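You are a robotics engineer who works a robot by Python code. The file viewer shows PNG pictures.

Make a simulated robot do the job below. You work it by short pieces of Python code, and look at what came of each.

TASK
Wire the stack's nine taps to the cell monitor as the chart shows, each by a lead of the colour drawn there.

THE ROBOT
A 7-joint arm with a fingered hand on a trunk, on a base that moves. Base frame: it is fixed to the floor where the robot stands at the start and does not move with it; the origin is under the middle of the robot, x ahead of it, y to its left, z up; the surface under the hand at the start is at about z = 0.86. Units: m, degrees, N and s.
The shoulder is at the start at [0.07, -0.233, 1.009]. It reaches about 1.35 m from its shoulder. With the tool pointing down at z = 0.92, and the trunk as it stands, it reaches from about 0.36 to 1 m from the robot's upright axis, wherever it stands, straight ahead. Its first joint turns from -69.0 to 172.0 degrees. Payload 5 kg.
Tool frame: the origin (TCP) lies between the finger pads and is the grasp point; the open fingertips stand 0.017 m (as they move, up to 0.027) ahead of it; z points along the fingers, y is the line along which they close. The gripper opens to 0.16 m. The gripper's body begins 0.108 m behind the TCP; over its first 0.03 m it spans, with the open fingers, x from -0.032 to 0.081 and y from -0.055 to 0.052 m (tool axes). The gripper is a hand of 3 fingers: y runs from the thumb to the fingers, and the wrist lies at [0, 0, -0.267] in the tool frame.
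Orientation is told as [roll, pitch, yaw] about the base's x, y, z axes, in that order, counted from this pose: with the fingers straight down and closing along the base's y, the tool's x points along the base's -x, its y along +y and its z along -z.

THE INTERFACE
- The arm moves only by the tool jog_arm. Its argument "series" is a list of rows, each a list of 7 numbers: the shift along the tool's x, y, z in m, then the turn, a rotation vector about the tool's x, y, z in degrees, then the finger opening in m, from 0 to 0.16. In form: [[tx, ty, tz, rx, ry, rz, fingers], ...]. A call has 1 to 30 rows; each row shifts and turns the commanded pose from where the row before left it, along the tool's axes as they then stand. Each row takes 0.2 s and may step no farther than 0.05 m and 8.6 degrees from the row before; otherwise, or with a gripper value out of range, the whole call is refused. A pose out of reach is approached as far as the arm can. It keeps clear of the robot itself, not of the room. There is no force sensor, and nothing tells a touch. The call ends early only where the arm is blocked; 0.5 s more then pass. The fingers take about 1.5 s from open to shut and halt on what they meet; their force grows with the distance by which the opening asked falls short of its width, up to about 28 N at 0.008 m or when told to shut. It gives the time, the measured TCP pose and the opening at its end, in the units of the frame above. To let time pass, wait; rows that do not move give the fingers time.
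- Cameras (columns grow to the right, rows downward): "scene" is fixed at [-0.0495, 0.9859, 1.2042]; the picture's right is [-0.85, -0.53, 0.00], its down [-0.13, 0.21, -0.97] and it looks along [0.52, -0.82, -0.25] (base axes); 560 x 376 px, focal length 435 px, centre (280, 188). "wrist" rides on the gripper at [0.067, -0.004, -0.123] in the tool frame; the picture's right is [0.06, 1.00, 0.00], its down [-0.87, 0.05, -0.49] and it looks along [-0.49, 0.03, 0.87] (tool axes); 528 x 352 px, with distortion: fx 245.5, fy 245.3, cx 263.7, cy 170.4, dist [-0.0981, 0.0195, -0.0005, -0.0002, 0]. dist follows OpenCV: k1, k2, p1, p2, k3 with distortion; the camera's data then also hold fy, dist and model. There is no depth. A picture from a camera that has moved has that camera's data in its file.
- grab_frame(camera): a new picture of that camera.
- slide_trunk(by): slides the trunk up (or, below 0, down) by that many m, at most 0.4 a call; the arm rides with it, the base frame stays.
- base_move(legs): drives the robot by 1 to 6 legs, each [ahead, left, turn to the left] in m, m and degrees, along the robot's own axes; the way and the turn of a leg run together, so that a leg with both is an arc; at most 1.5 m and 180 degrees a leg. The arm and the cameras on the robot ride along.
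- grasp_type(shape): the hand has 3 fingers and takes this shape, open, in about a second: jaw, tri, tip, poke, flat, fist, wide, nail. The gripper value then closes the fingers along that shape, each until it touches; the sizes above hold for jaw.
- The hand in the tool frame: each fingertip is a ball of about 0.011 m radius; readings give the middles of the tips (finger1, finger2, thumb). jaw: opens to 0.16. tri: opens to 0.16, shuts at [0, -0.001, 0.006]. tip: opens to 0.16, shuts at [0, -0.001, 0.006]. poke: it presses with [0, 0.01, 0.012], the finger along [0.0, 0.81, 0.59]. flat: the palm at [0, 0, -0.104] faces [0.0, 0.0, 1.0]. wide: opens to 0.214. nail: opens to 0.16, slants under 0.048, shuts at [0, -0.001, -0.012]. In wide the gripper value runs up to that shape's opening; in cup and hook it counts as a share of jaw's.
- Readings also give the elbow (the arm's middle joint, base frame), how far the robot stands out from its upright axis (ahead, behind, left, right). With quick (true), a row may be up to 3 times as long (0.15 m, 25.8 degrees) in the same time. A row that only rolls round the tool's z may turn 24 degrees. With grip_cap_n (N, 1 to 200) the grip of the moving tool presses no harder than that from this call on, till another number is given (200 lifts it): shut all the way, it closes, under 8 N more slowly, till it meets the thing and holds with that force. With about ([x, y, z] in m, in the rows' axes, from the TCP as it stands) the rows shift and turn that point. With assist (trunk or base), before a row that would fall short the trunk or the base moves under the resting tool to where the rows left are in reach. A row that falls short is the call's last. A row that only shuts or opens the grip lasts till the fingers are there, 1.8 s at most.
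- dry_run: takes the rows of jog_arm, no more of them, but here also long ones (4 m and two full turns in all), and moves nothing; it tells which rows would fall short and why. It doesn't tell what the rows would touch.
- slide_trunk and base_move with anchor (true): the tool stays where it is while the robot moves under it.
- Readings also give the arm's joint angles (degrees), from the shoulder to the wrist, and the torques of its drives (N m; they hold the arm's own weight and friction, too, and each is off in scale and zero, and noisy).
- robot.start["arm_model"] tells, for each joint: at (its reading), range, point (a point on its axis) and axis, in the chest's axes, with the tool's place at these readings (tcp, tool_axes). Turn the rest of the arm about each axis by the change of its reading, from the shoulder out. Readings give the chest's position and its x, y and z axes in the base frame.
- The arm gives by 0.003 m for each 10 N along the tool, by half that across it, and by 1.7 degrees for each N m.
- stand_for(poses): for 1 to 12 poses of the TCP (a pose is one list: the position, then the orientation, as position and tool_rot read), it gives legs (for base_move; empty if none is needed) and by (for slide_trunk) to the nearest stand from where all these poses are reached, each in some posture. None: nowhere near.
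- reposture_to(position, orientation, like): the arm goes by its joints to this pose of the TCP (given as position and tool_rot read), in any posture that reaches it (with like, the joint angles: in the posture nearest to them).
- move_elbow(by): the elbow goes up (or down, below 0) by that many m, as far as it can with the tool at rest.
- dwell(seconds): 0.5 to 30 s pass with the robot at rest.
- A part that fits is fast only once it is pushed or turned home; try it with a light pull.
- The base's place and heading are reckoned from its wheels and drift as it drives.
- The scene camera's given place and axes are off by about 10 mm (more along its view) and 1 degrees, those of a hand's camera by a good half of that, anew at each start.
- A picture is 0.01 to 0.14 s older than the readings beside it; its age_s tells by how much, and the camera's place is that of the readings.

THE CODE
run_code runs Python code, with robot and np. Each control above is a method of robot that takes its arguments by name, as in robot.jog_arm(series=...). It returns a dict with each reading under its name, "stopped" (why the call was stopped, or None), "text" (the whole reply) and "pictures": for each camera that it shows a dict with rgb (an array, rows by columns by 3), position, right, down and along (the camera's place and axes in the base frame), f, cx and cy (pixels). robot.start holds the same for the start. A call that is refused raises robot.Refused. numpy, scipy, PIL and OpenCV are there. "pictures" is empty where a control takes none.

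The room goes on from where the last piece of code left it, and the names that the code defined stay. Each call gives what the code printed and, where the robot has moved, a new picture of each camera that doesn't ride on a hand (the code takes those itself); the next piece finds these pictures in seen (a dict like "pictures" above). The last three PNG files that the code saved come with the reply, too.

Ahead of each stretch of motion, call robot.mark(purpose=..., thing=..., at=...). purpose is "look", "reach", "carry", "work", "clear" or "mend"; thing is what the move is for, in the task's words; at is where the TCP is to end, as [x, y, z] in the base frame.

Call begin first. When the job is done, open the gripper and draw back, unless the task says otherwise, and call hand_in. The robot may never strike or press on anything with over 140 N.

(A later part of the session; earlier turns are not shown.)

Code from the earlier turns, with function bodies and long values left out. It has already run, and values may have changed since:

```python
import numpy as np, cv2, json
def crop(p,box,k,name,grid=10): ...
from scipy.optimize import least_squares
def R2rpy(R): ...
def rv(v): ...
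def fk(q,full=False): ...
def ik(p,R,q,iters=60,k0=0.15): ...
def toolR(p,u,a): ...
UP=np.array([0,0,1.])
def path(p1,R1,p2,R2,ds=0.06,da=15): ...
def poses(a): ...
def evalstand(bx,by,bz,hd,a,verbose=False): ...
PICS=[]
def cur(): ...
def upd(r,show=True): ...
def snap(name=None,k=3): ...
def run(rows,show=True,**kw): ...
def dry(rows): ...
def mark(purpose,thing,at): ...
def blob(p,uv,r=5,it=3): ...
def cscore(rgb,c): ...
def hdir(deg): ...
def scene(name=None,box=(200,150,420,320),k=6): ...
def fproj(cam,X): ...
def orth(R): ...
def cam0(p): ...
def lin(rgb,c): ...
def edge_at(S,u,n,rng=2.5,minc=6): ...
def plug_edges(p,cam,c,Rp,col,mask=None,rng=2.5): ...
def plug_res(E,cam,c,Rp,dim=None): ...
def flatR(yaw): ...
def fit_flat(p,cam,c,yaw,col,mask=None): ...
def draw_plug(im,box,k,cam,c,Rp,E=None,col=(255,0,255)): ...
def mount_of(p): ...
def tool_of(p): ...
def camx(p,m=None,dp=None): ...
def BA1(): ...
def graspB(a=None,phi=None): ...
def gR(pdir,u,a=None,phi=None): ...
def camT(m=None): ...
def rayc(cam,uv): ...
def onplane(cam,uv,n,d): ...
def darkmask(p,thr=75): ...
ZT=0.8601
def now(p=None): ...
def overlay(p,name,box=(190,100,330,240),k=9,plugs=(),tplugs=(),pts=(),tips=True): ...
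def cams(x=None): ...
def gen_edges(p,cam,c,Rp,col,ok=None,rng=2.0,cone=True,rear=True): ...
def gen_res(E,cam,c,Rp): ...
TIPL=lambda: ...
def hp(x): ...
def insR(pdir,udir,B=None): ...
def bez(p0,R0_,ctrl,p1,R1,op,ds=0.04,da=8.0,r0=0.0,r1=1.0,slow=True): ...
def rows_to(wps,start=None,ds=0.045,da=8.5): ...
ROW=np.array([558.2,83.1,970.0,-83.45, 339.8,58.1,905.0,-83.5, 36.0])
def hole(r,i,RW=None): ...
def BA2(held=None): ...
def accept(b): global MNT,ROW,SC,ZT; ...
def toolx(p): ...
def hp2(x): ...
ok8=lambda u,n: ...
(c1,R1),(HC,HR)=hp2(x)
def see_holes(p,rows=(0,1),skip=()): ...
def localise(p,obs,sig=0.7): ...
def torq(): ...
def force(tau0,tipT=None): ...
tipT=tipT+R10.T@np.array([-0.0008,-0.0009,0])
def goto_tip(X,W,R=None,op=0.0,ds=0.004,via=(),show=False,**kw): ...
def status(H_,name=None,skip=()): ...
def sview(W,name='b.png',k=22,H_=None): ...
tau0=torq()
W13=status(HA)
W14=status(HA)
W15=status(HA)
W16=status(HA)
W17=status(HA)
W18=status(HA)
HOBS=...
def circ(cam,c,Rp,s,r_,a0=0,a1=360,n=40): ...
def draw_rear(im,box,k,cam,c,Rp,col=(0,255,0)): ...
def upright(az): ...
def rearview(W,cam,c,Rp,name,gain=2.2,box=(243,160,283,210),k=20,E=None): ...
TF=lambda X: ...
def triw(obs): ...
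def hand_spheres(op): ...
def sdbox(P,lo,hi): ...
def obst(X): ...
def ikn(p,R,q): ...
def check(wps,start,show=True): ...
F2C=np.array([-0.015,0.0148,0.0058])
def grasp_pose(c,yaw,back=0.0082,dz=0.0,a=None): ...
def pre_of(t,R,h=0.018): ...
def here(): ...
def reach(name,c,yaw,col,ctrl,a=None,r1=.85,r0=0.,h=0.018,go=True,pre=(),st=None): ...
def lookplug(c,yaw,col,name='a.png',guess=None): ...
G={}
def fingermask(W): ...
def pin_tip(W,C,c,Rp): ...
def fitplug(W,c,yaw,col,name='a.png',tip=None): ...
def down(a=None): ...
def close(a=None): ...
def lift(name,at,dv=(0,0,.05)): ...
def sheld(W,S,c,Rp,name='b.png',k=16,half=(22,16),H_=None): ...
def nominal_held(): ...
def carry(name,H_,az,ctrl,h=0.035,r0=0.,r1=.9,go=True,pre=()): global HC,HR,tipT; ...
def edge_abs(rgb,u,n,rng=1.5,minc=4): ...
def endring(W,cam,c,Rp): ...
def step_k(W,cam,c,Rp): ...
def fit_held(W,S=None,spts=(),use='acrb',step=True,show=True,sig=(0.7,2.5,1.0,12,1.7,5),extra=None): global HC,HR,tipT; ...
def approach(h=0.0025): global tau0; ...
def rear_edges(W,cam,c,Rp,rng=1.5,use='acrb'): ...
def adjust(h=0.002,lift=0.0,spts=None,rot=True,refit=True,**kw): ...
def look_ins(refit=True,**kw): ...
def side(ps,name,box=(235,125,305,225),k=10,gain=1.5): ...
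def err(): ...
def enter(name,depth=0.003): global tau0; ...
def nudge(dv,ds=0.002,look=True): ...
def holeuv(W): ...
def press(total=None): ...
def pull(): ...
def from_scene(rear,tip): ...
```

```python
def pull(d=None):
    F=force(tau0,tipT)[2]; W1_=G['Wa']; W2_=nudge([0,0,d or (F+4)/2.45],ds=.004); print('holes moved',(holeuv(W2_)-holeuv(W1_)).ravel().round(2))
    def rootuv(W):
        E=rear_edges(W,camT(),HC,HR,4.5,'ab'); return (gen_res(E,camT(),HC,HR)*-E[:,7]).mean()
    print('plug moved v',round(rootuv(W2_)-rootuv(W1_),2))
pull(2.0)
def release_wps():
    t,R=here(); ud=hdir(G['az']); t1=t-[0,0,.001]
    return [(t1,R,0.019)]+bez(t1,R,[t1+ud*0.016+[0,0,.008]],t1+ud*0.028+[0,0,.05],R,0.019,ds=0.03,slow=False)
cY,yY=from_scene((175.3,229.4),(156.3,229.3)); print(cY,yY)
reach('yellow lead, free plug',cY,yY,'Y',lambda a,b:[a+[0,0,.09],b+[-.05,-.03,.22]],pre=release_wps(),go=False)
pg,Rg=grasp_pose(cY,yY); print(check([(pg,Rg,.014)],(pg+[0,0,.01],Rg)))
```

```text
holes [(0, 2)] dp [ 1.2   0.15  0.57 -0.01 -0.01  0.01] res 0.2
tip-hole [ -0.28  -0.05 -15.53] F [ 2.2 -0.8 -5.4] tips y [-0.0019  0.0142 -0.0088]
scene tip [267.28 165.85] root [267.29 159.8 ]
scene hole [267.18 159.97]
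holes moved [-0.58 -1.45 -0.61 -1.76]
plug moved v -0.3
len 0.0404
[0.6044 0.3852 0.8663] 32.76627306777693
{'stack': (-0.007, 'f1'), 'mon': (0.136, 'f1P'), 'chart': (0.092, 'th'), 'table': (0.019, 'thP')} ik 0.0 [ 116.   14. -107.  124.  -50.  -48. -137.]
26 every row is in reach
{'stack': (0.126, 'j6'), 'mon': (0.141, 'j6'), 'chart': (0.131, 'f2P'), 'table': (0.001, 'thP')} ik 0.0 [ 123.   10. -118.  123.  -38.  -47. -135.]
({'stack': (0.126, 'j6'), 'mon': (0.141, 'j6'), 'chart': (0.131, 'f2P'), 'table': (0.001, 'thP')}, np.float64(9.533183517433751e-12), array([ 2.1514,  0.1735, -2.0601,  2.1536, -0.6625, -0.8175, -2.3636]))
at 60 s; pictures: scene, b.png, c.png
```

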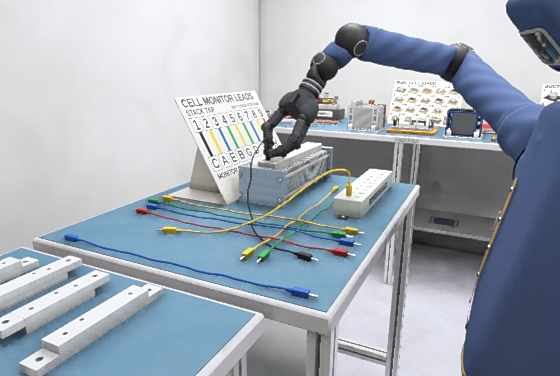

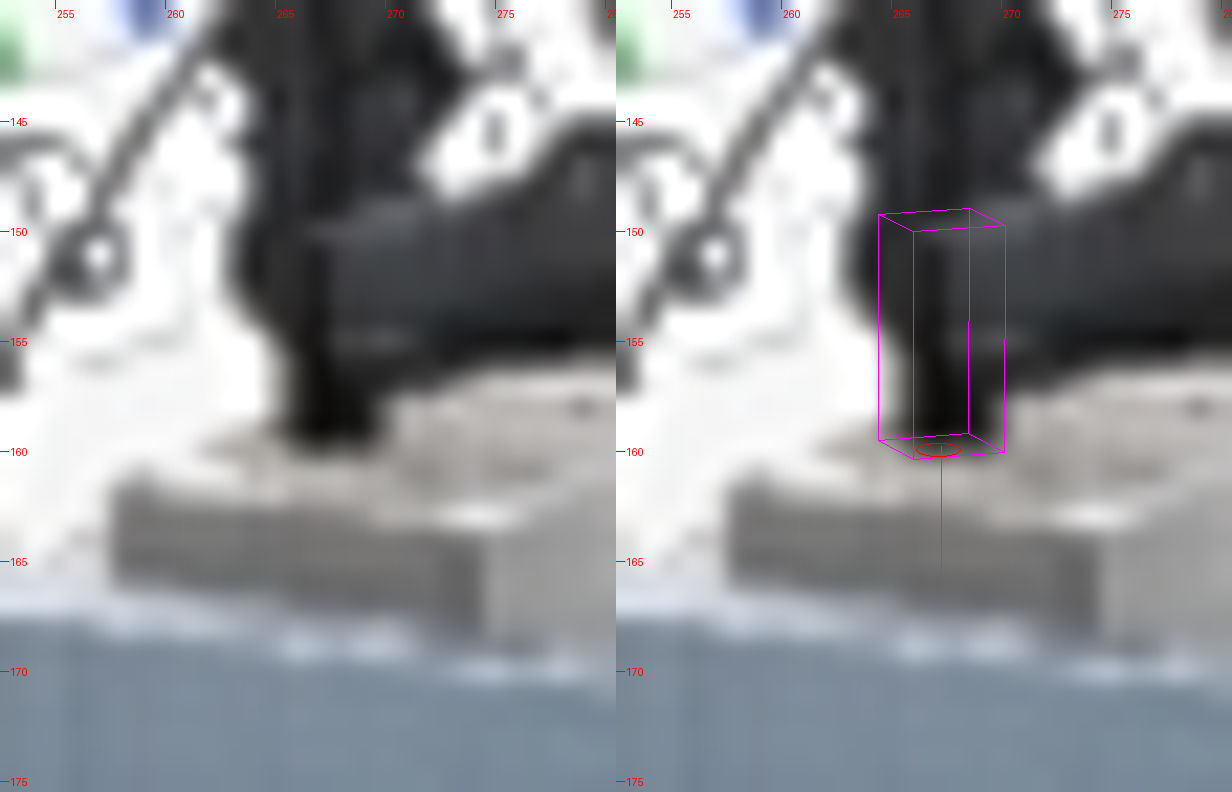

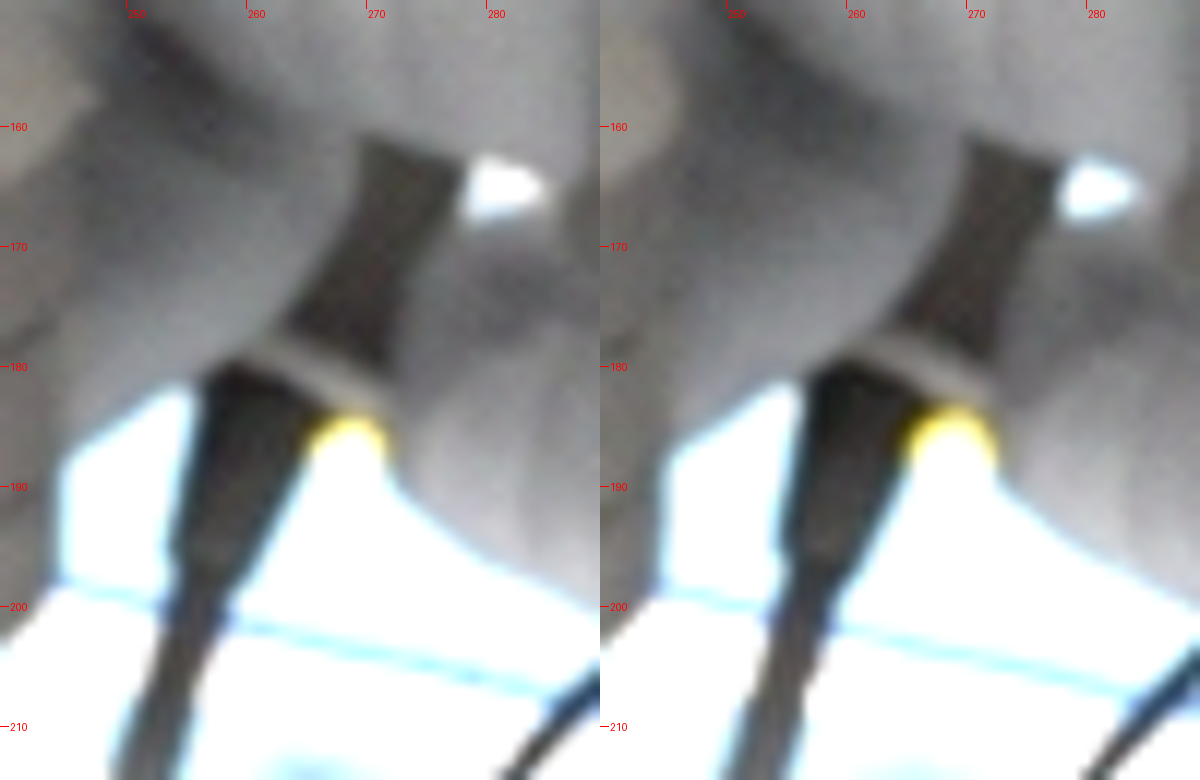

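```python
def seat(W,ri,show=False,roll=None):
    r_,i=ri; W=dict(W); ob=[(r_,i+j+1,W,u) for j,u in enumerate(holeuv(dict(W))) ]
    def f(d): 
        C=camx(W,None,d); return np.r_[np.ravel([(fproj(C,hole(rr,k))[0]-u)/.1 for rr,k,_,u in ob]),d/np.array([.8,.8,.8,.07,.07,.07])]
    d=least_squares(f,np.zeros(6)).x; C=camx(W,None,d); W['dp']=d; t,R=toolx(W)
    u=R@HR[:,2]; az=np.degrees(np.arctan2(u[1],u[0])) if roll is None else roll; Rp=upright(az); c0=hole(r_,i)+[0,0,.0135]; x=np.zeros(2)
    for rng in (3,2,1.5):
        E=rear_edges(W,C,c0+[0,0,x[0]/1e3]+Rp[:,1]*x[1]/1e3,Rp,rng,'ac')
        x=least_squares(lambda x:gen_res(E,C,c0+[0,0,x[0]/1e3]+Rp[:,1]*x[1]/1e3,Rp),x,loss='soft_l1',f_scale=.3).x
    return x.round(2)
G['ri']=(1,0); print('A',[seat(W,(1,0),roll=ROW[7]-12) for W in (W13,W14,W15,W16,W17,W18)])
G['ri']=(0,0); print('1',[seat(W,(0,0)) for W in PICS[-5:]])
t,R=toolx(PICS[-3]); print('f1 height at press',(t+R@np.array(PICS[-3]['tips'][0]))[2]-hole(0,0)[2]); t,R=toolx(W16); print((t+R@np.array(W16['tips'][0]))[2]-hole(1,0)[2])
```

```text
A [array([-1.99,  0.31]), array([0.73, 0.4 ]), array([-0.32, -0.14]), array([-0.08,  0.18]), array([0.3 , 0.45]), array([0.47, 0.33])]
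1 [array([0., 0.]), array([0.24, 0.21]), array([0.36, 0.13]), array([0.43, 0.1 ]), array([ 0.6 , -0.92])]
f1 height at press 0.0122672382733654
0.014509946278879138
at 60 s; pictures: none, as the robot has not moved
```

```python
def reach(name,c,yaw,col,ctrl,a=None,r1=.85,r0=0.,h=0.018,go=True,rel=None):
    st=here(); pg,Rg=grasp_pose(c,yaw,a=a); pp=pre_of(pg,Rg,h); pre=release_wps() if rel else []
    s2=(pre[-1][0],pre[-1][1]) if pre else st
    wps=bez(*s2,ctrl(s2[0],pp),pp,Rg,.014,r0=r0,r1=r1); check(wps+[(pg,Rg,.005)],s2); rows0=rows_to(pre,start=st); rows=rows_to(wps,start=s2)
    d=robot.dry_run(series=(rows0+rows+rows_to([(pg,Rg,.014)],start=(pp,Rg)))[:30])['text'].split('\n')[0]; print(len(rows0),len(rows),d)
    if not go or 'every row' not in d: return None
    if pre:
        mark('clear',rel,s2[0]); run(rows0,False); G['Wrel']=snap(); t,R=here(); rows=rows_to(wps,start=(t,R))
    mark('reach',name,pg); run(rows); return lookplug(c,yaw,col)
_p=path
def path(p1,R1,p2,R2,ds=0.06,da=15): return _p(p1,R1,p2,R2,ds,da)
reach('yellow lead, free plug',cY,yY,'Y',lambda a,b:[a+[0,0,.09],b+[-.05,-.03,.22]],rel='black lead, plug in tap 1'); crop(G['Wrel'],(0,0,528,352),2,'b.png');
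```

```text
{'stack': (0.053, 'f1'), 'mon': (0.141, 'j6'), 'chart': (0.134, 'th'), 'table': (0.002, 'thP')} ik 0.0 [ 113.   14. -107.  123.  -47.  -49. -141.]
3 23 every row is in reach
t 67.4 stop None p [0.5857, 0.381, 0.8938] rot [44.9, 53.3, -96.4] op 0.0136 q [125.2, 10.2, -116.9, 124.8, -40.6, -45.9, -132.6]
plug [0.6041 0.3862 0.8663] 27.6 52 rms 0.38 tip None
at 67 s; pictures: scene, a.png, b.png
```

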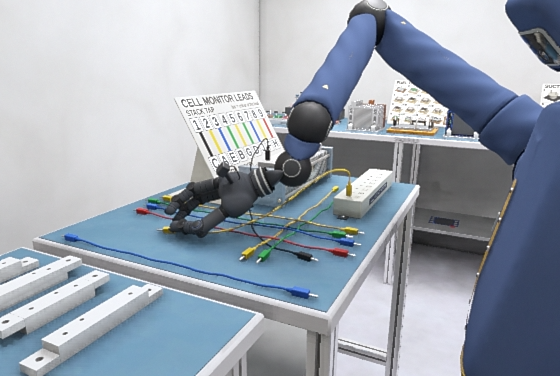

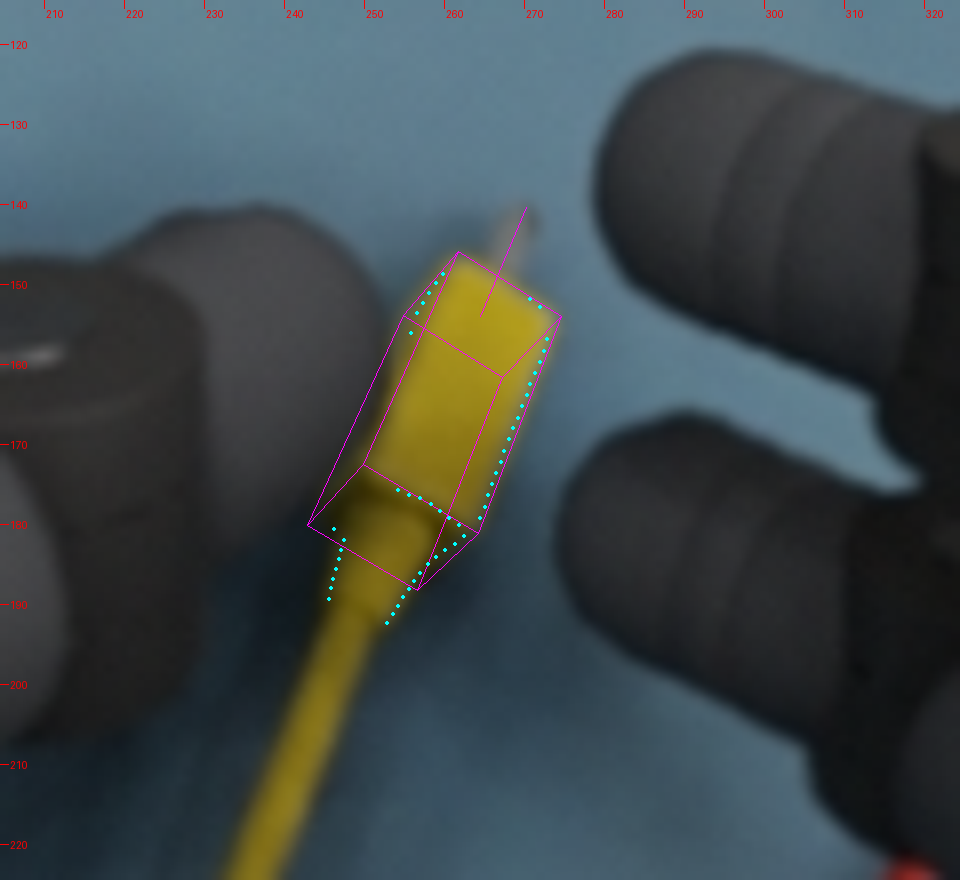

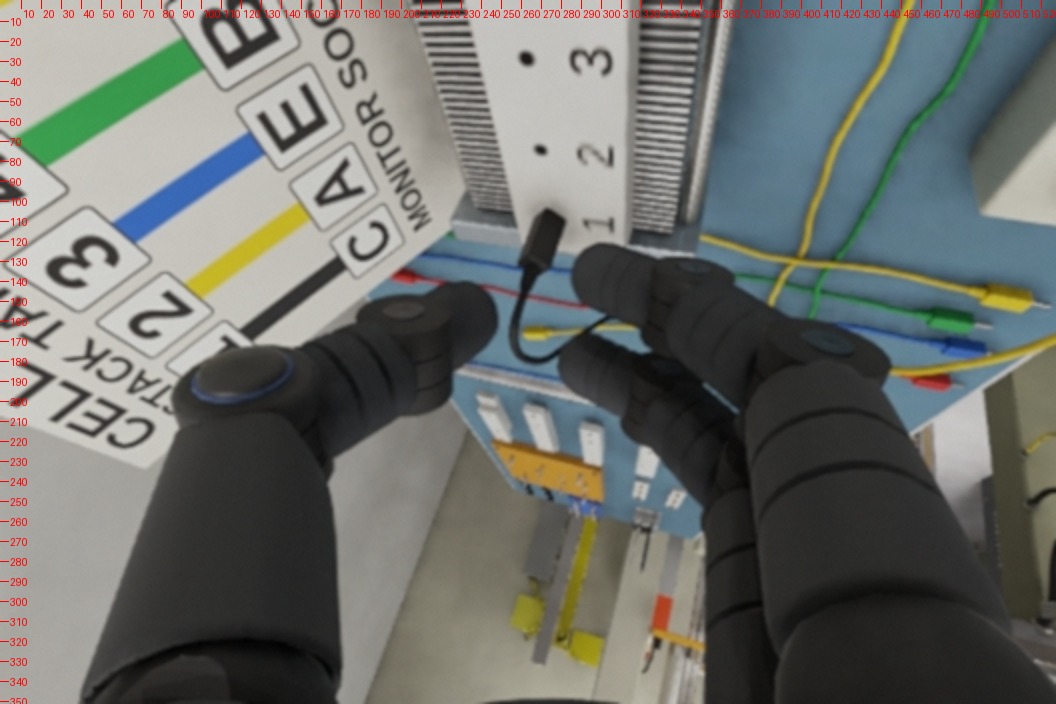

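```python
PINCH=np.array([-0.0078,0.0006,0.005])
def tabF(t0): return force(t0,PINCH)[2].round(1)
def down(a=None):
    G['t0']=torq(); pg,Rg=grasp_pose(G['c'],G['yaw'],dz=0.0045,a=a); run(rows_to([(pg,Rg,.014,0.008)],start=here()),False); W=snap(); fitplug(W,G['c'],G['yaw'],G['col'],'a.png')
    pg,Rg=grasp_pose(G['c'],G['yaw'],dz=0.0045,a=a); t,R=toolx(W); print('err (p,s,u)',((t-pg)@flatR(G['yaw'])*1e3).round(1),'F',tabF(G['t0']))
def close(a=None,dz=-0.003):
    t,R=here(); P=lambda d:grasp_pose(G['c'],G['yaw'],dz=d,a=a)
    r=run(rows_to([(*P(.0025),.014),(*P(.001),.014),(*P(dz/2),0.0),(*P(dz),0.0),(*P(dz),0.0)],start=(t,R)),False); W=snap(); G['Wc']=W; t,R=toolx(W)
    G['hc'],G['hR']=R.T@(G['c']-t),R.T@flatR(G['yaw']); print('closed',r['opening'],np.ravel(r['fingertips']),'F',tabF(G['t0']),'f2 h',((t+R@F2C)[2]-ZT).round(4),'unmoved plug (p,s,u)',(G['hc']@graspB()*1e3).round(1))
def lift(name,at,dv=(0,0,.05)):
    t,R=here(); mark('carry',name,at); r=run(rows_to([(t+[0,0,.014],R,0.0),(t+dv,R,0.0,.03)],start=(t,R)),False); W=snap(); S=scene(); G['Wl'],G['Sl']=W,S
    print('lifted',r['opening'],np.ravel(r['fingertips'])); G['HC'],G['HR']=nominal_held(); sheld(W,S,G['HC'],G['HR']); rearview(W,camT(),G['HC'],G['HR'],'c.png',3.5 if G['col']=='K' else 1.8)
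down(); close(); lift('yellow lead, plug to tap 2',hole(0,1)+[0,0,.02],(-.025,-.01,.05))
```

```text
plug [0.6038 0.3867 0.8663] 27.6 58 rms 0.29 tip None
err (p,s,u) [-0.3  0.8  1.8] F -1.2
closed 0.003 [ 0.0151  0.0021  0.0024 -0.0147  0.0143  0.0065  0.     -0.009   0.0021] F 16.7 f2 h 0.0121 unmoved plug (p,s,u) [ 10.3  -6.  -14.8]
lifted 0.0 [ 0.0153  0.0026  0.0038 -0.0153  0.0152  0.0069  0.0001 -0.0105  0.0034]
scene tip [166.37 209.43] root [173.81 209.9 ]
at 72 s; pictures: scene, a.png, b.png, c.png
```

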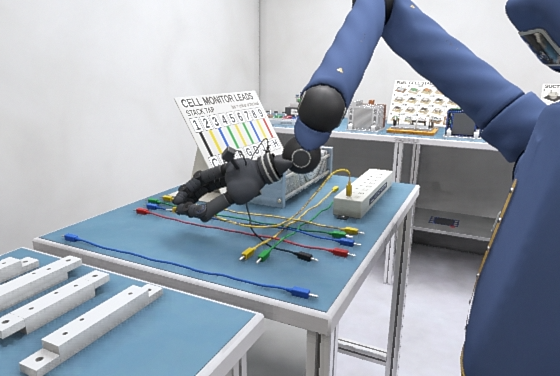

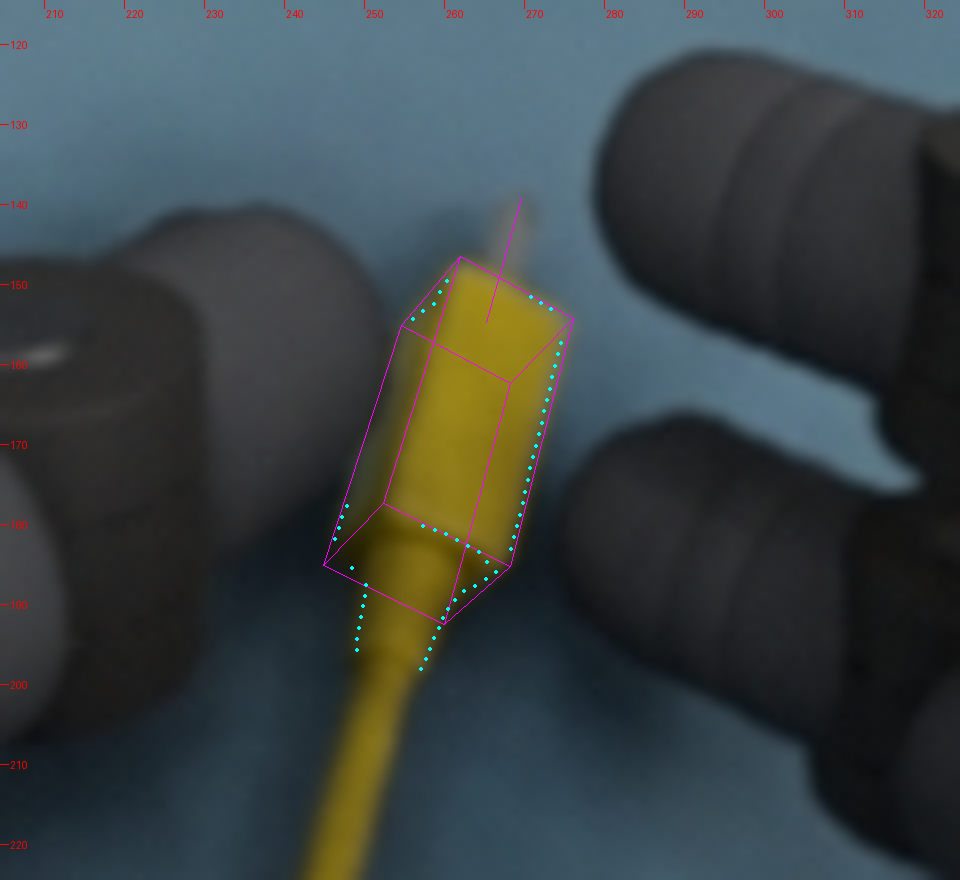

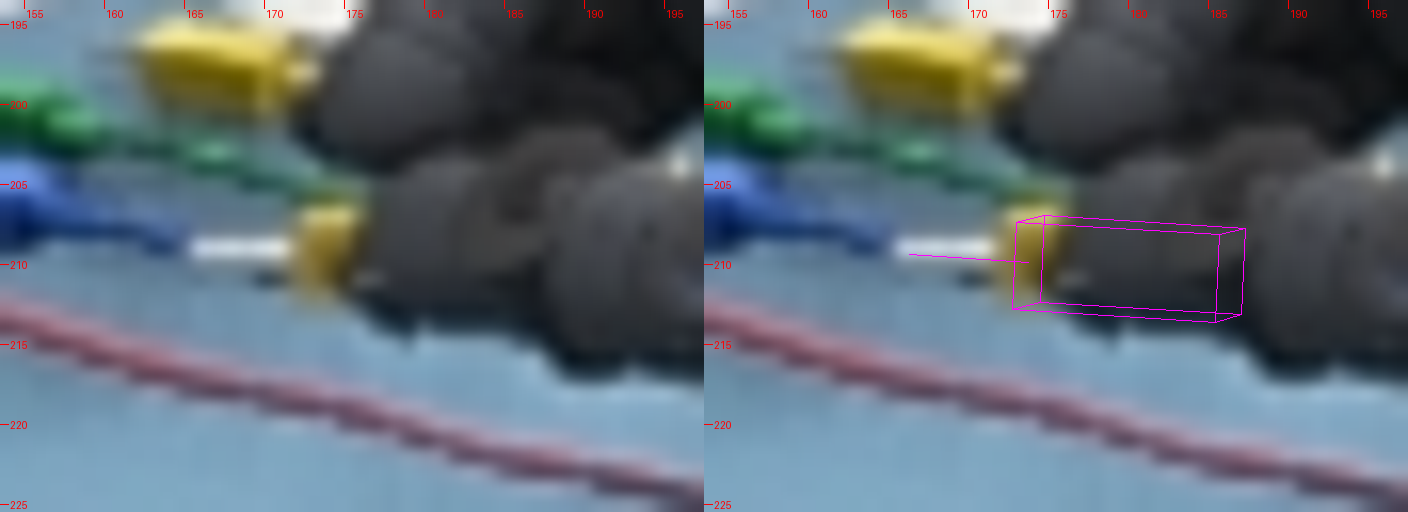

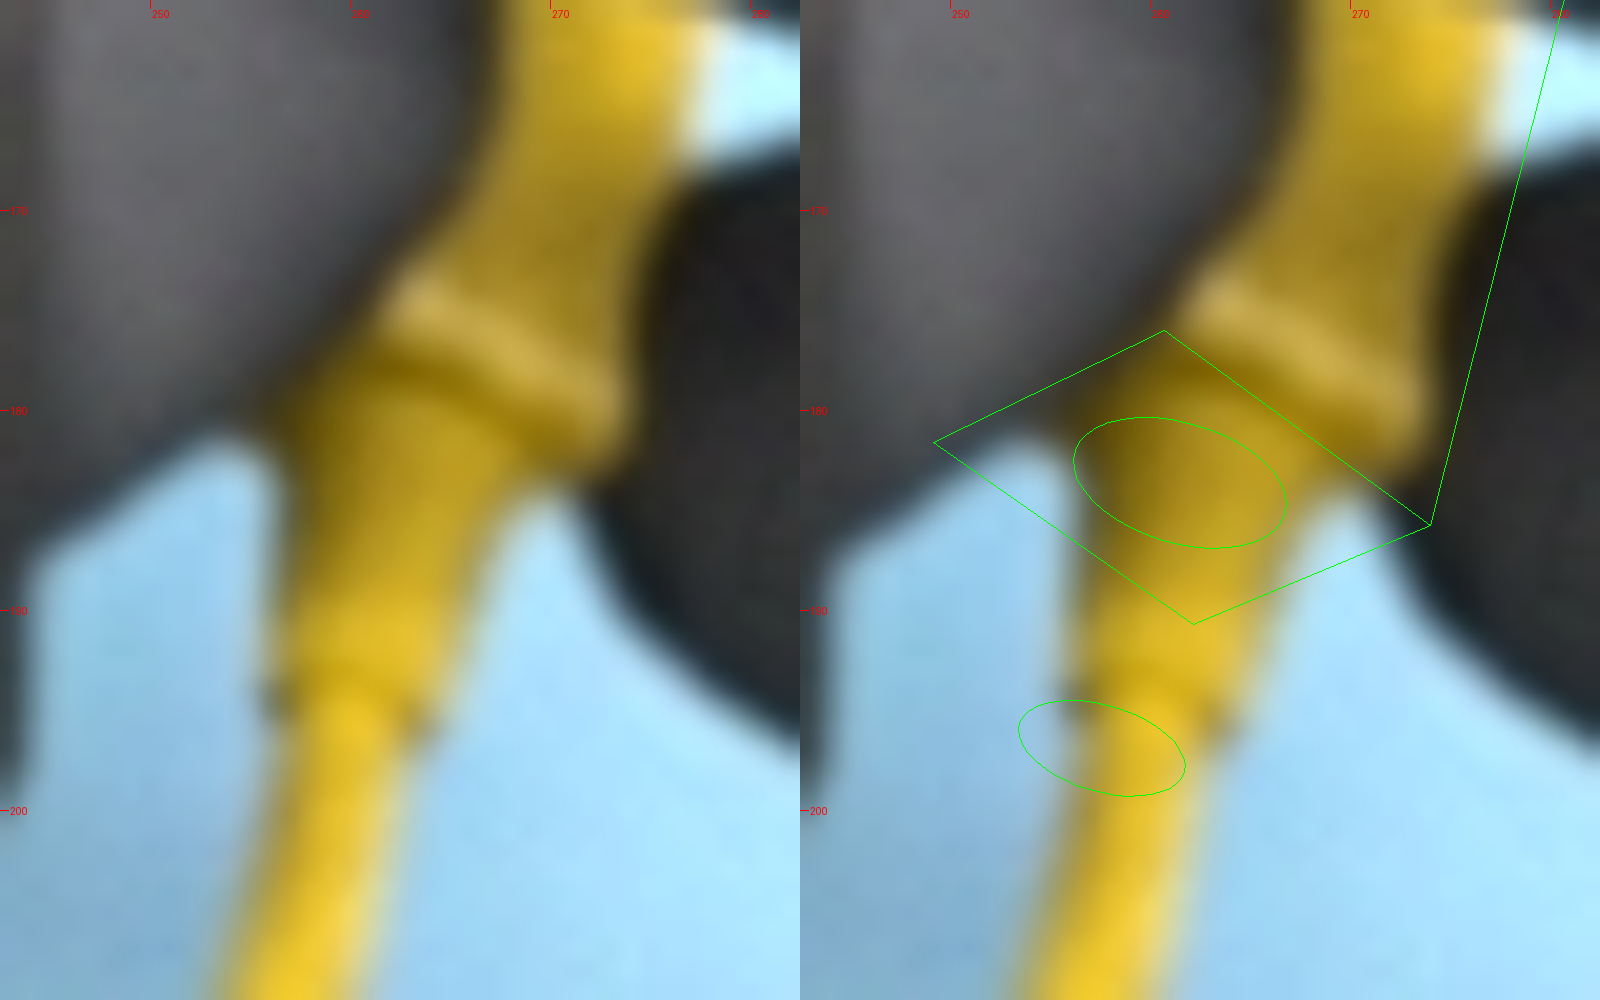

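```python
def nominal_held():
    hR=G['hR']@rv(np.radians([8,-2,0])); hc=G['hc']+G['hR']@G.get('shift',np.array([0.0004,0,0.0015]))
    B=graspB(); s=(hc@B)[1]; hc=hc+B[:,1]*(-0.0060-s); return hc,hR
G['shift']=np.array([0.0013,0,0.0020]); G['HC'],G['HR']=nominal_held(); G['ri']=(0,1)
carry('yellow lead, plug to tap 2',hole(0,1),-118,lambda a,b:[a+[-.04,-.05,.16],b+[-.02,.05,.11]],h=.03); fit_held(G['Ws'],sig=(1,2,1.3,8,4,5),step=False); sheld(G['Ws'],G['Ss'],HC,HR,half=(16,18),k=22)
```

```text
{'stack': (0.046, 'f1'), 'mon': (0.185, 'j6'), 'chart': (0.119, 'th'), 'table': (0.062, 'thP')} ik 0.0 [ 131.   47. -102.  112.  -67.   29.  -13.]
22 every row is in reach
t 76.7 stop None p [0.5607, 0.0294, 1.0389] rot [-12.9, -23.6, 92.1] op 0.001 q [131.2, 46.7, -101.0, 112.4, -67.8, 29.6, -13.0]
[ 0.0149  0.0016  0.0024 -0.0154  0.0141  0.0071  0.0001 -0.0105  0.0034]
holes [(0, 1), (0, 2), (0, 3)] dp [-0.38  1.74 -0.17 -0.    0.    0.01] res 0.9
scene tip [274.13 146.74] root [274.15 140.72]
x [-0.3  0.1 -0.1 -1.2  1.7  2.7] n [11 14  2  8] k None rms 0.31 tip psu [ 40.7  -4.2 -13.1] +- [0.8 1.6 2.9]
scene tip [273.38 146.52] root [273.7  140.54]
at 77 s; pictures: scene, a.png, c.png, b.png
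```

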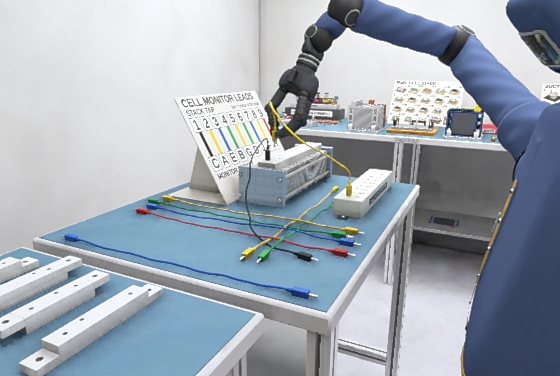

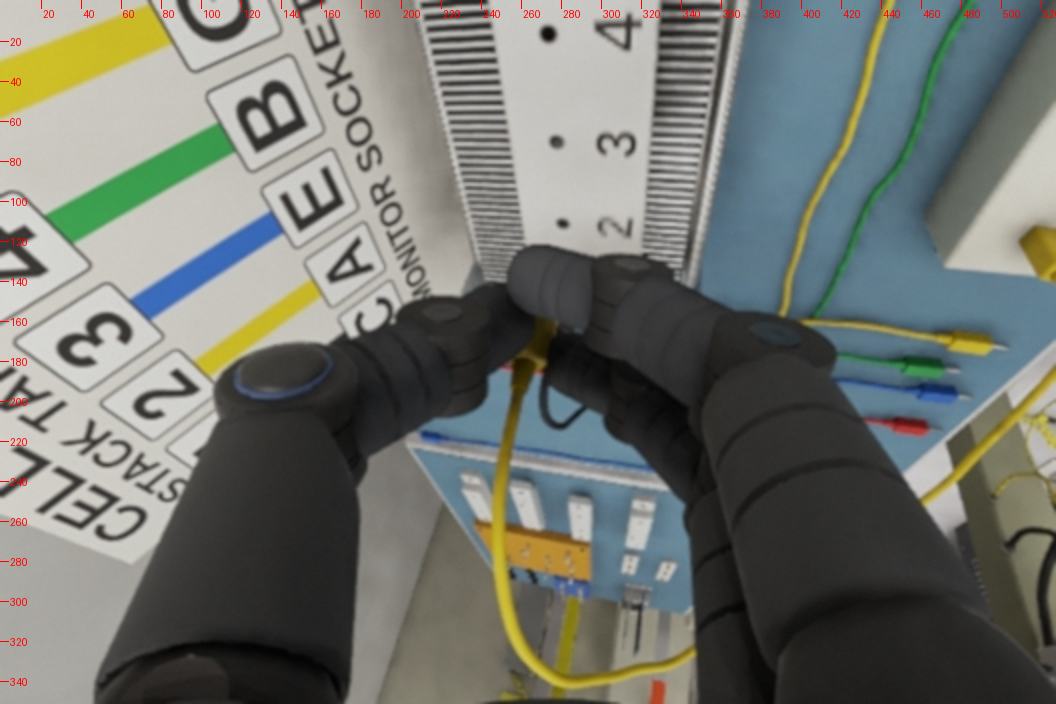

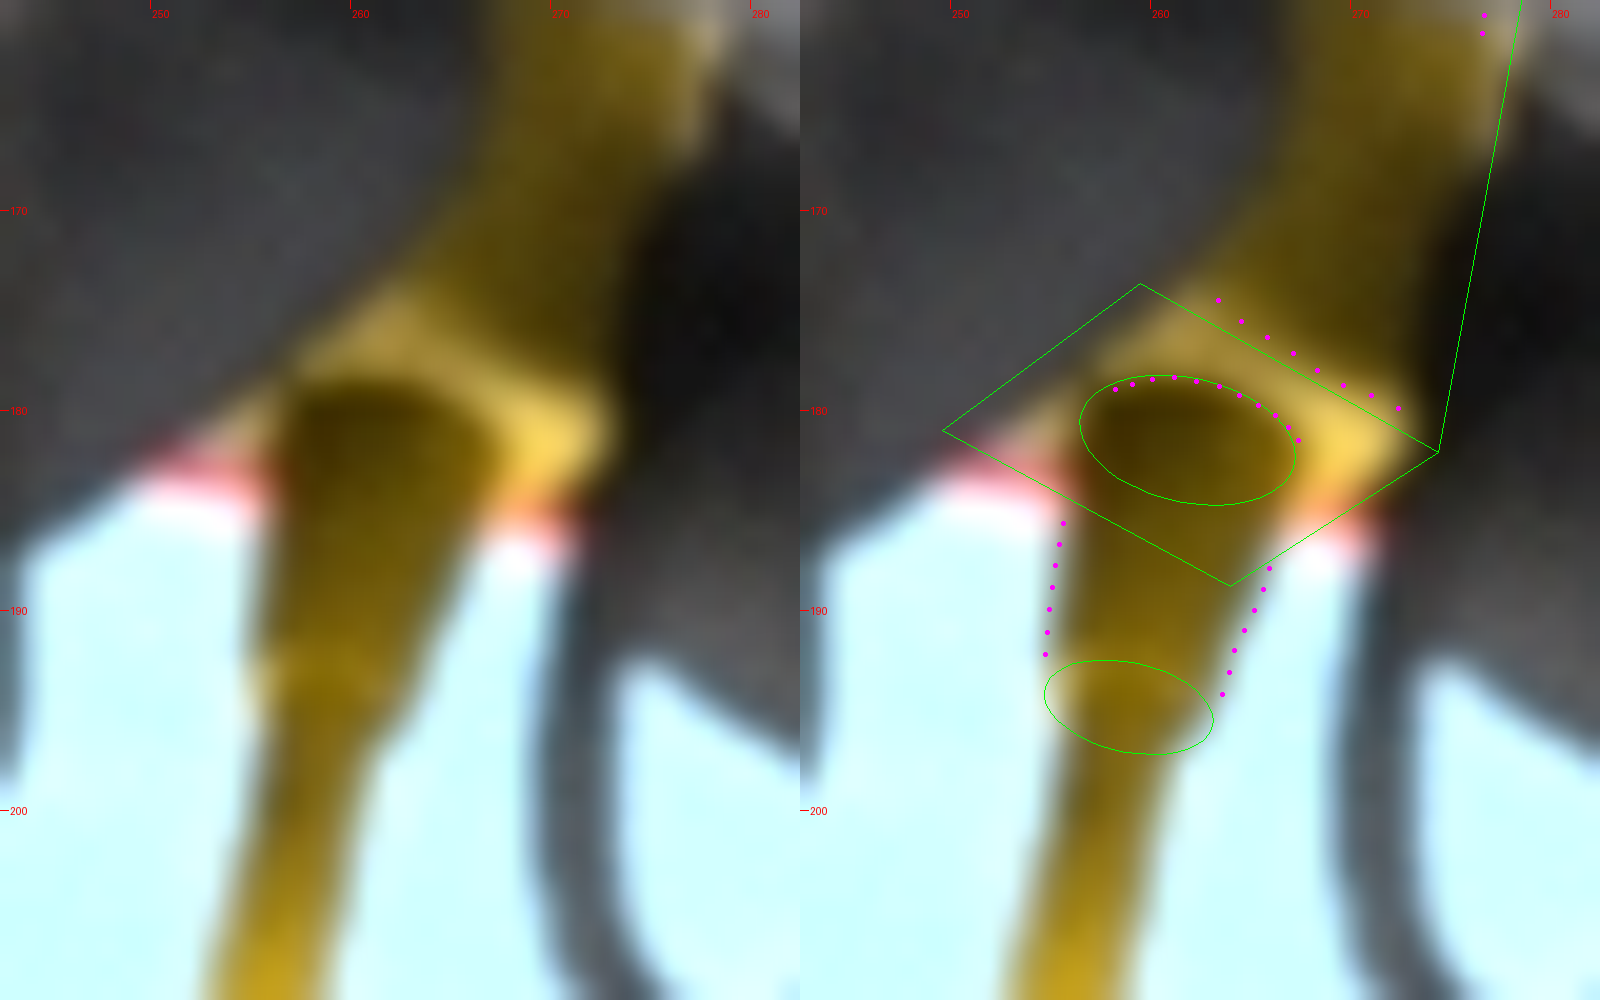

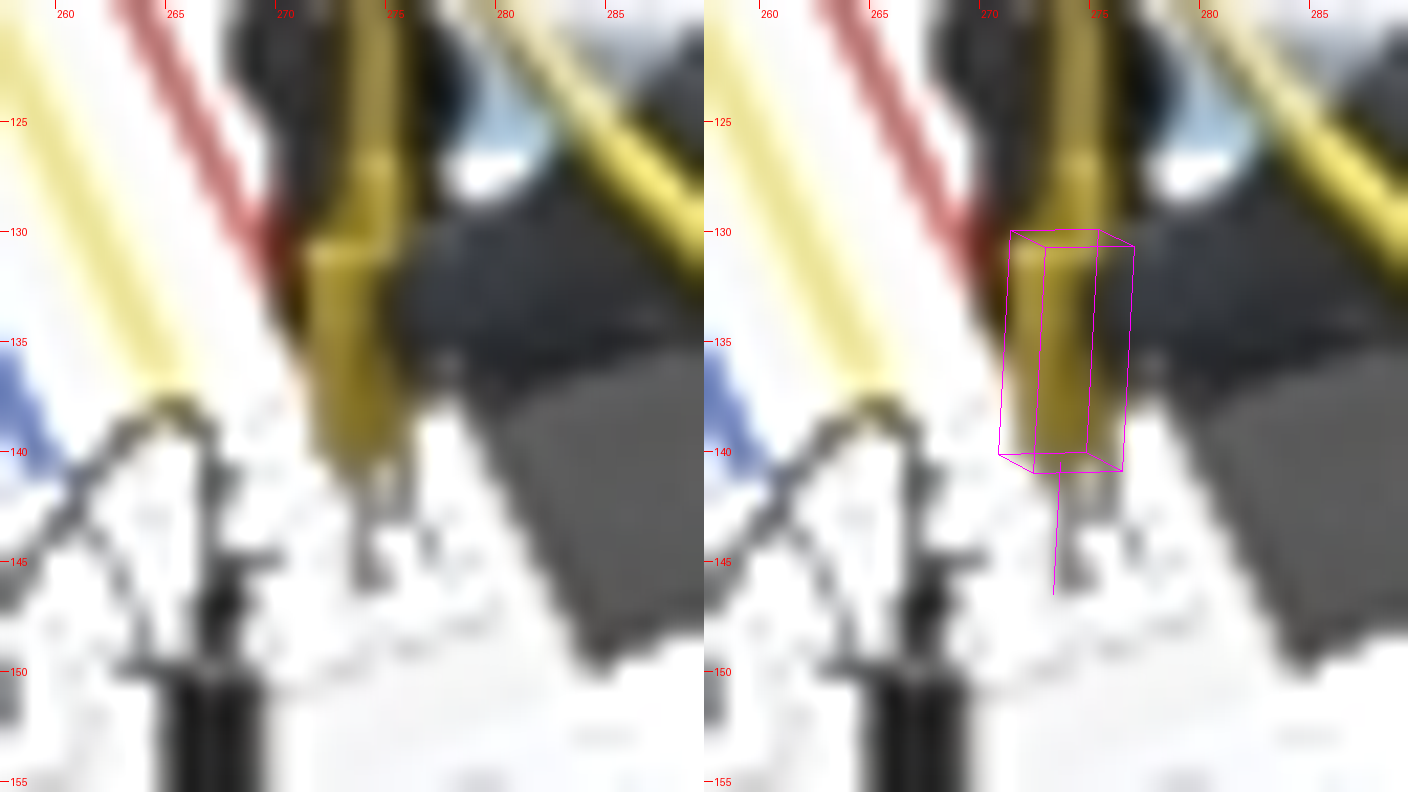

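```python
def pin_scan(W,S,show=True,w=2.6):
    t,R=toolx(W); U=fproj(cams(),[t+R@(HC+HR[:,0]*s) for s in(.0135,.0295)]); g=S['rgb'].astype(float)@np.array([.3,.59,.11]); out=[]
    for v in range(int(np.ceil(U[0,1]+1.0)),int(U[1,1]+2.6)):
        fr=(v-U[0,1])/(U[1,1]-U[0,1]); u=U[0,0]+fr*(U[1,0]-U[0,0]); xs=np.arange(int(round(u))-2,int(round(u))+3); i=xs[np.argmin(g[v,xs])]
        row=g[v,i-2:i+3]; bg=min(max(row[0],row[1]),max(row[3],row[4])); d=np.clip(bg-row[1:4],0,None)
        out.append((v,.0135+fr*.016,i+((d[2]-d[0])/d.sum() if d.sum()>0 else 0),d.sum(),u))
    out=np.array(out)
    if show: print('pin rows v,u,dark,model:',[(int(a[0]),float(round(a[2],2)),int(a[3]),float(round(a[4],2))) for a in out])
    return out
def spts_of(rows,tipv=None,thr=20):
    sp=[(a[1],(a[2],a[0]),np.array([.4,99])) for a in rows if a[3]>thr and a[1]<.028]
    if tipv: sp.append((.0295,(0,tipv),np.array([1e4,.35])))
    return sp
def approach(h=0.003):
    global tau0
    t,R=here(); Ri=insR(HR[:,0],hdir(G['az'])); H_=G['H']; pS=H_+[0,0,h]-Ri@tipT
    run(rows_to([(pS+[0,0,.007],Ri,0.0,.015),(pS,Ri,0.0,.007)],start=(t,R),da=5),False); tau0=torq(); W=snap(); ob=see_holes(W); localise(W,ob); HOBS.extend(ob); S=scene(); G['Wa'],G['Sa']=W,S
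    refit(auto=True)
SIG=(1,2,1.3,8,5,6)
def refit(tipv=None,auto=False,spts=None,sig=None,**kw):
    W,S=G['Wa'],G['Sa']; H_=G['H']; rows=pin_scan(W,S); sp=spts if spts is not None else spts_of(rows,tipv)
    fit_held(W,spts=sp,sig=sig or SIG,step=False,**kw); t,R=toolx(W); print('tip-hole',((t+R@tipT-H_)*1e3).round(2),'dir',(R@HR[:,0]).round(3)); sheld(W,S,HC,HR,half=(14,18),k=22,H_=H_); print('scene hole',fproj(cams(),H_)[0].round(2))
fit_held(G['Ws'],spts=[(.028,(273.95,146),np.array([.3,.5])),(.018,(274.0,142.3),np.array([.3,9]))],sig=SIG,step=False,show=False); approach()
```

```text
x [-0.3  0.2  0.2 -1.3 -0.6  3.5] n [11 14  2  8] k None rms 0.31 tip psu [ 40.7  -3.6 -11.4] +- [0.6 1.4 1.2]
holes [(0, 2), (0, 3)] dp [-0.58  0.5  -0.26  0.    0.   -0.02] res 0.5
pin rows v,u,dark,model: [(152, 273.43, 155, 273.47), (153, 273.42, 147, 273.46), (154, 273.43, 125, 273.45), (155, 273.42, 126, 273.44), (156, 273.32, 136, 273.43), (157, 273.25, 62, 273.42), (158, 271.0, 0, 273.41)]
x [-0.1  0.1 -0.  -1.   0.1  2.3] n [11 10  1  8] k None rms 0.23 tip psu [ 40.9  -4.5 -12. ] +- [0.7 1.7 1.2]
tip-hole [-0.72  1.37  1.97] dir [-0.009  0.024 -1.   ]
scene tip [273.36 156.87] root [273.42 150.9 ]
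scene hole [273.42 157.48]
at 78 s; pictures: scene, c.png, b.png
```

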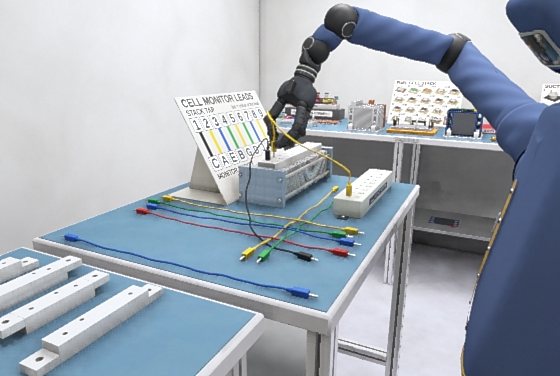

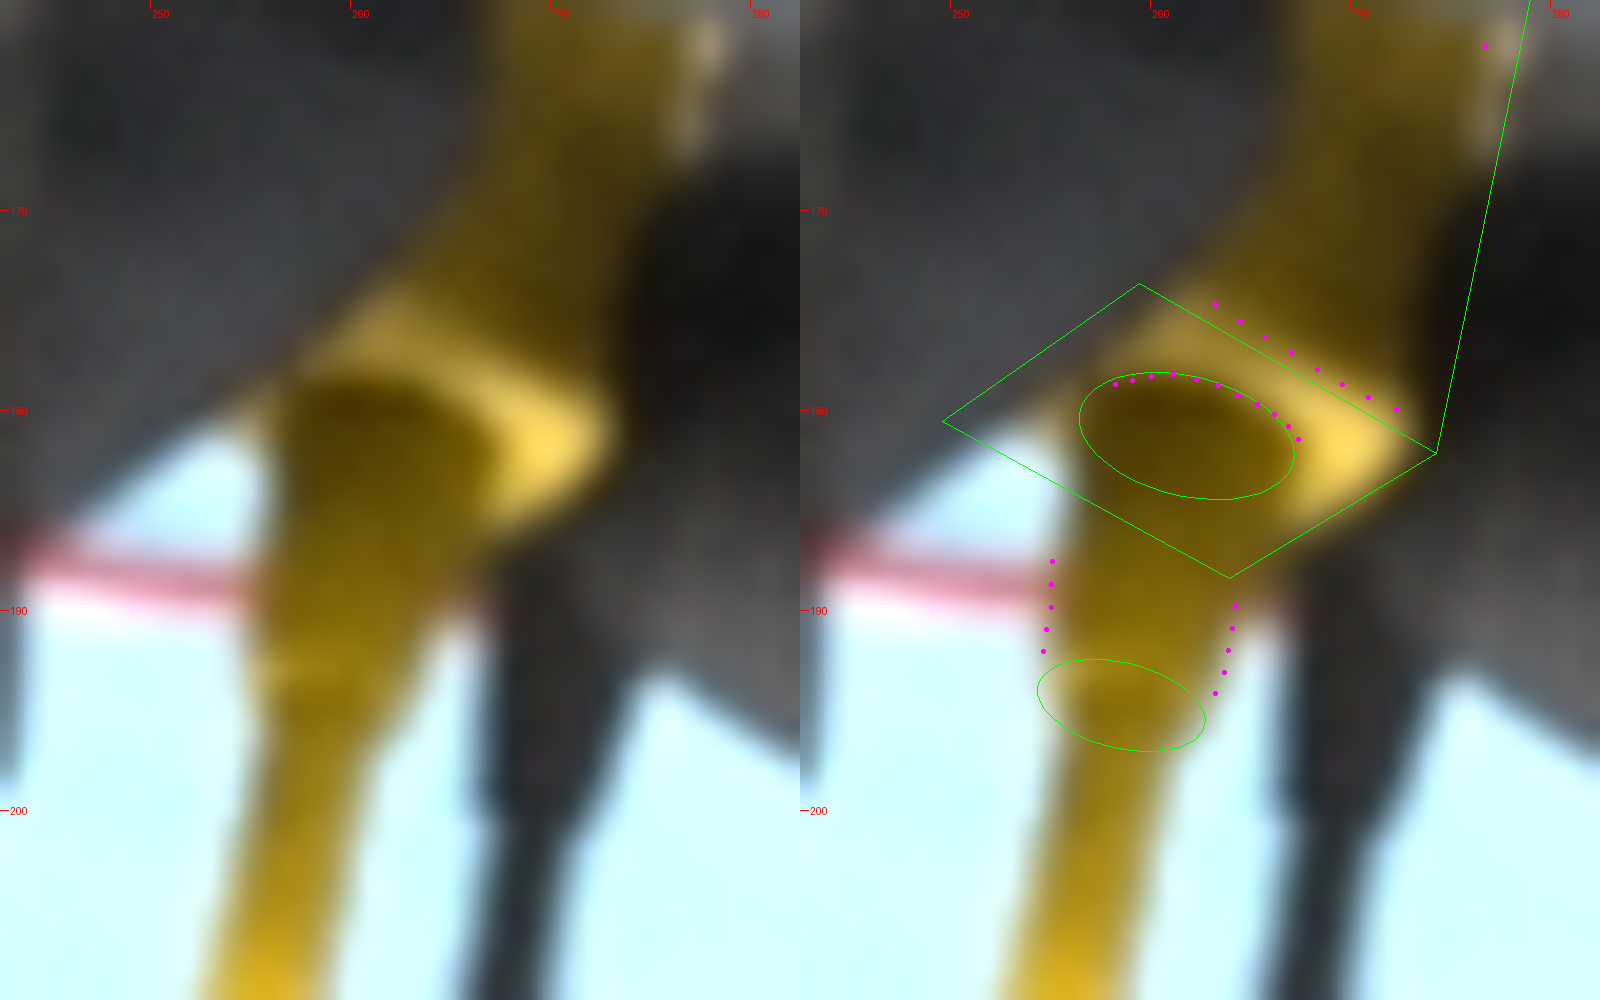

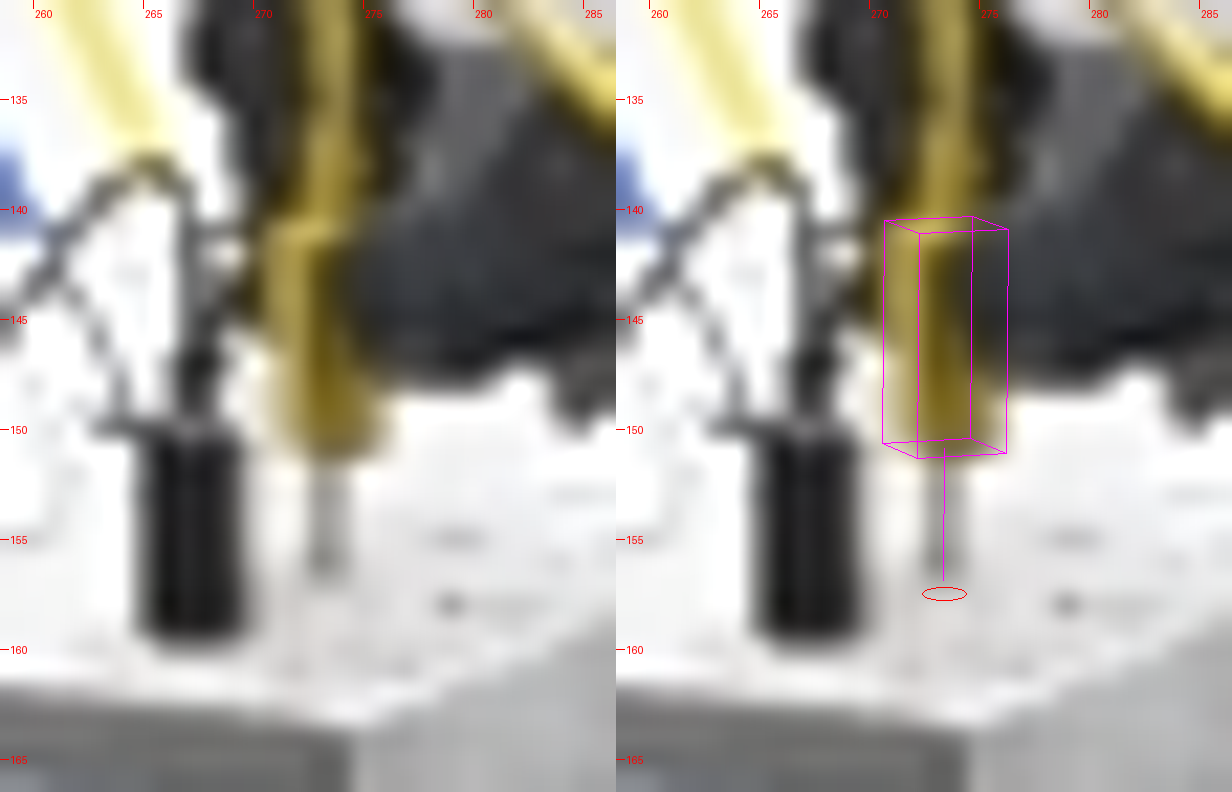

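```python
tipT=tipT+graspB()@np.array([0,0.0003,0.00018])
def enter(name,depth=0.004):
    global tau0
    H_=G['H']; t,R=here(); mark('work',name,H_-R@tipT-[0,0,.016]); e=err()
    if np.linalg.norm(e[:2])>0.0018 or e[2]>0.0035:
        run(rows_to([(H_+[0,0,.0015]-R@tipT,R,0.0,.003)],start=(t,R)),False); W=snap(); localise(W,see_holes(W)); print('mouth',(err()*1e3).round(2))
    tau0=torq(); t,R=here(); e=err(); tgt=H_-R@tipT; 
    wps=([(np.r_[tgt[:2],t[2]-0.0003],R,0.0)] if np.linalg.norm(e[:2])>0.0005 else [])+[(tgt-[0,0,depth],R,0.0,.002)]
    run(rows_to(wps,start=(t,R)),False); return look_ins()
enter('yellow lead, plug into tap 2');
```

```text
holes [(0, 2), (0, 3)] dp [ 0.01 -0.5  -0.3   0.01  0.   -0.03] res 0.7
tip-hole [-0.11  0.72 -3.47] F [ 0.6 -0.8  0.7] tips y [ 0.0016  0.0138 -0.0115]
scene tip [273.29 158.83] root [273.35 152.87]
scene hole [273.42 157.48]
at 79 s; pictures: scene, b.png, c.png
```

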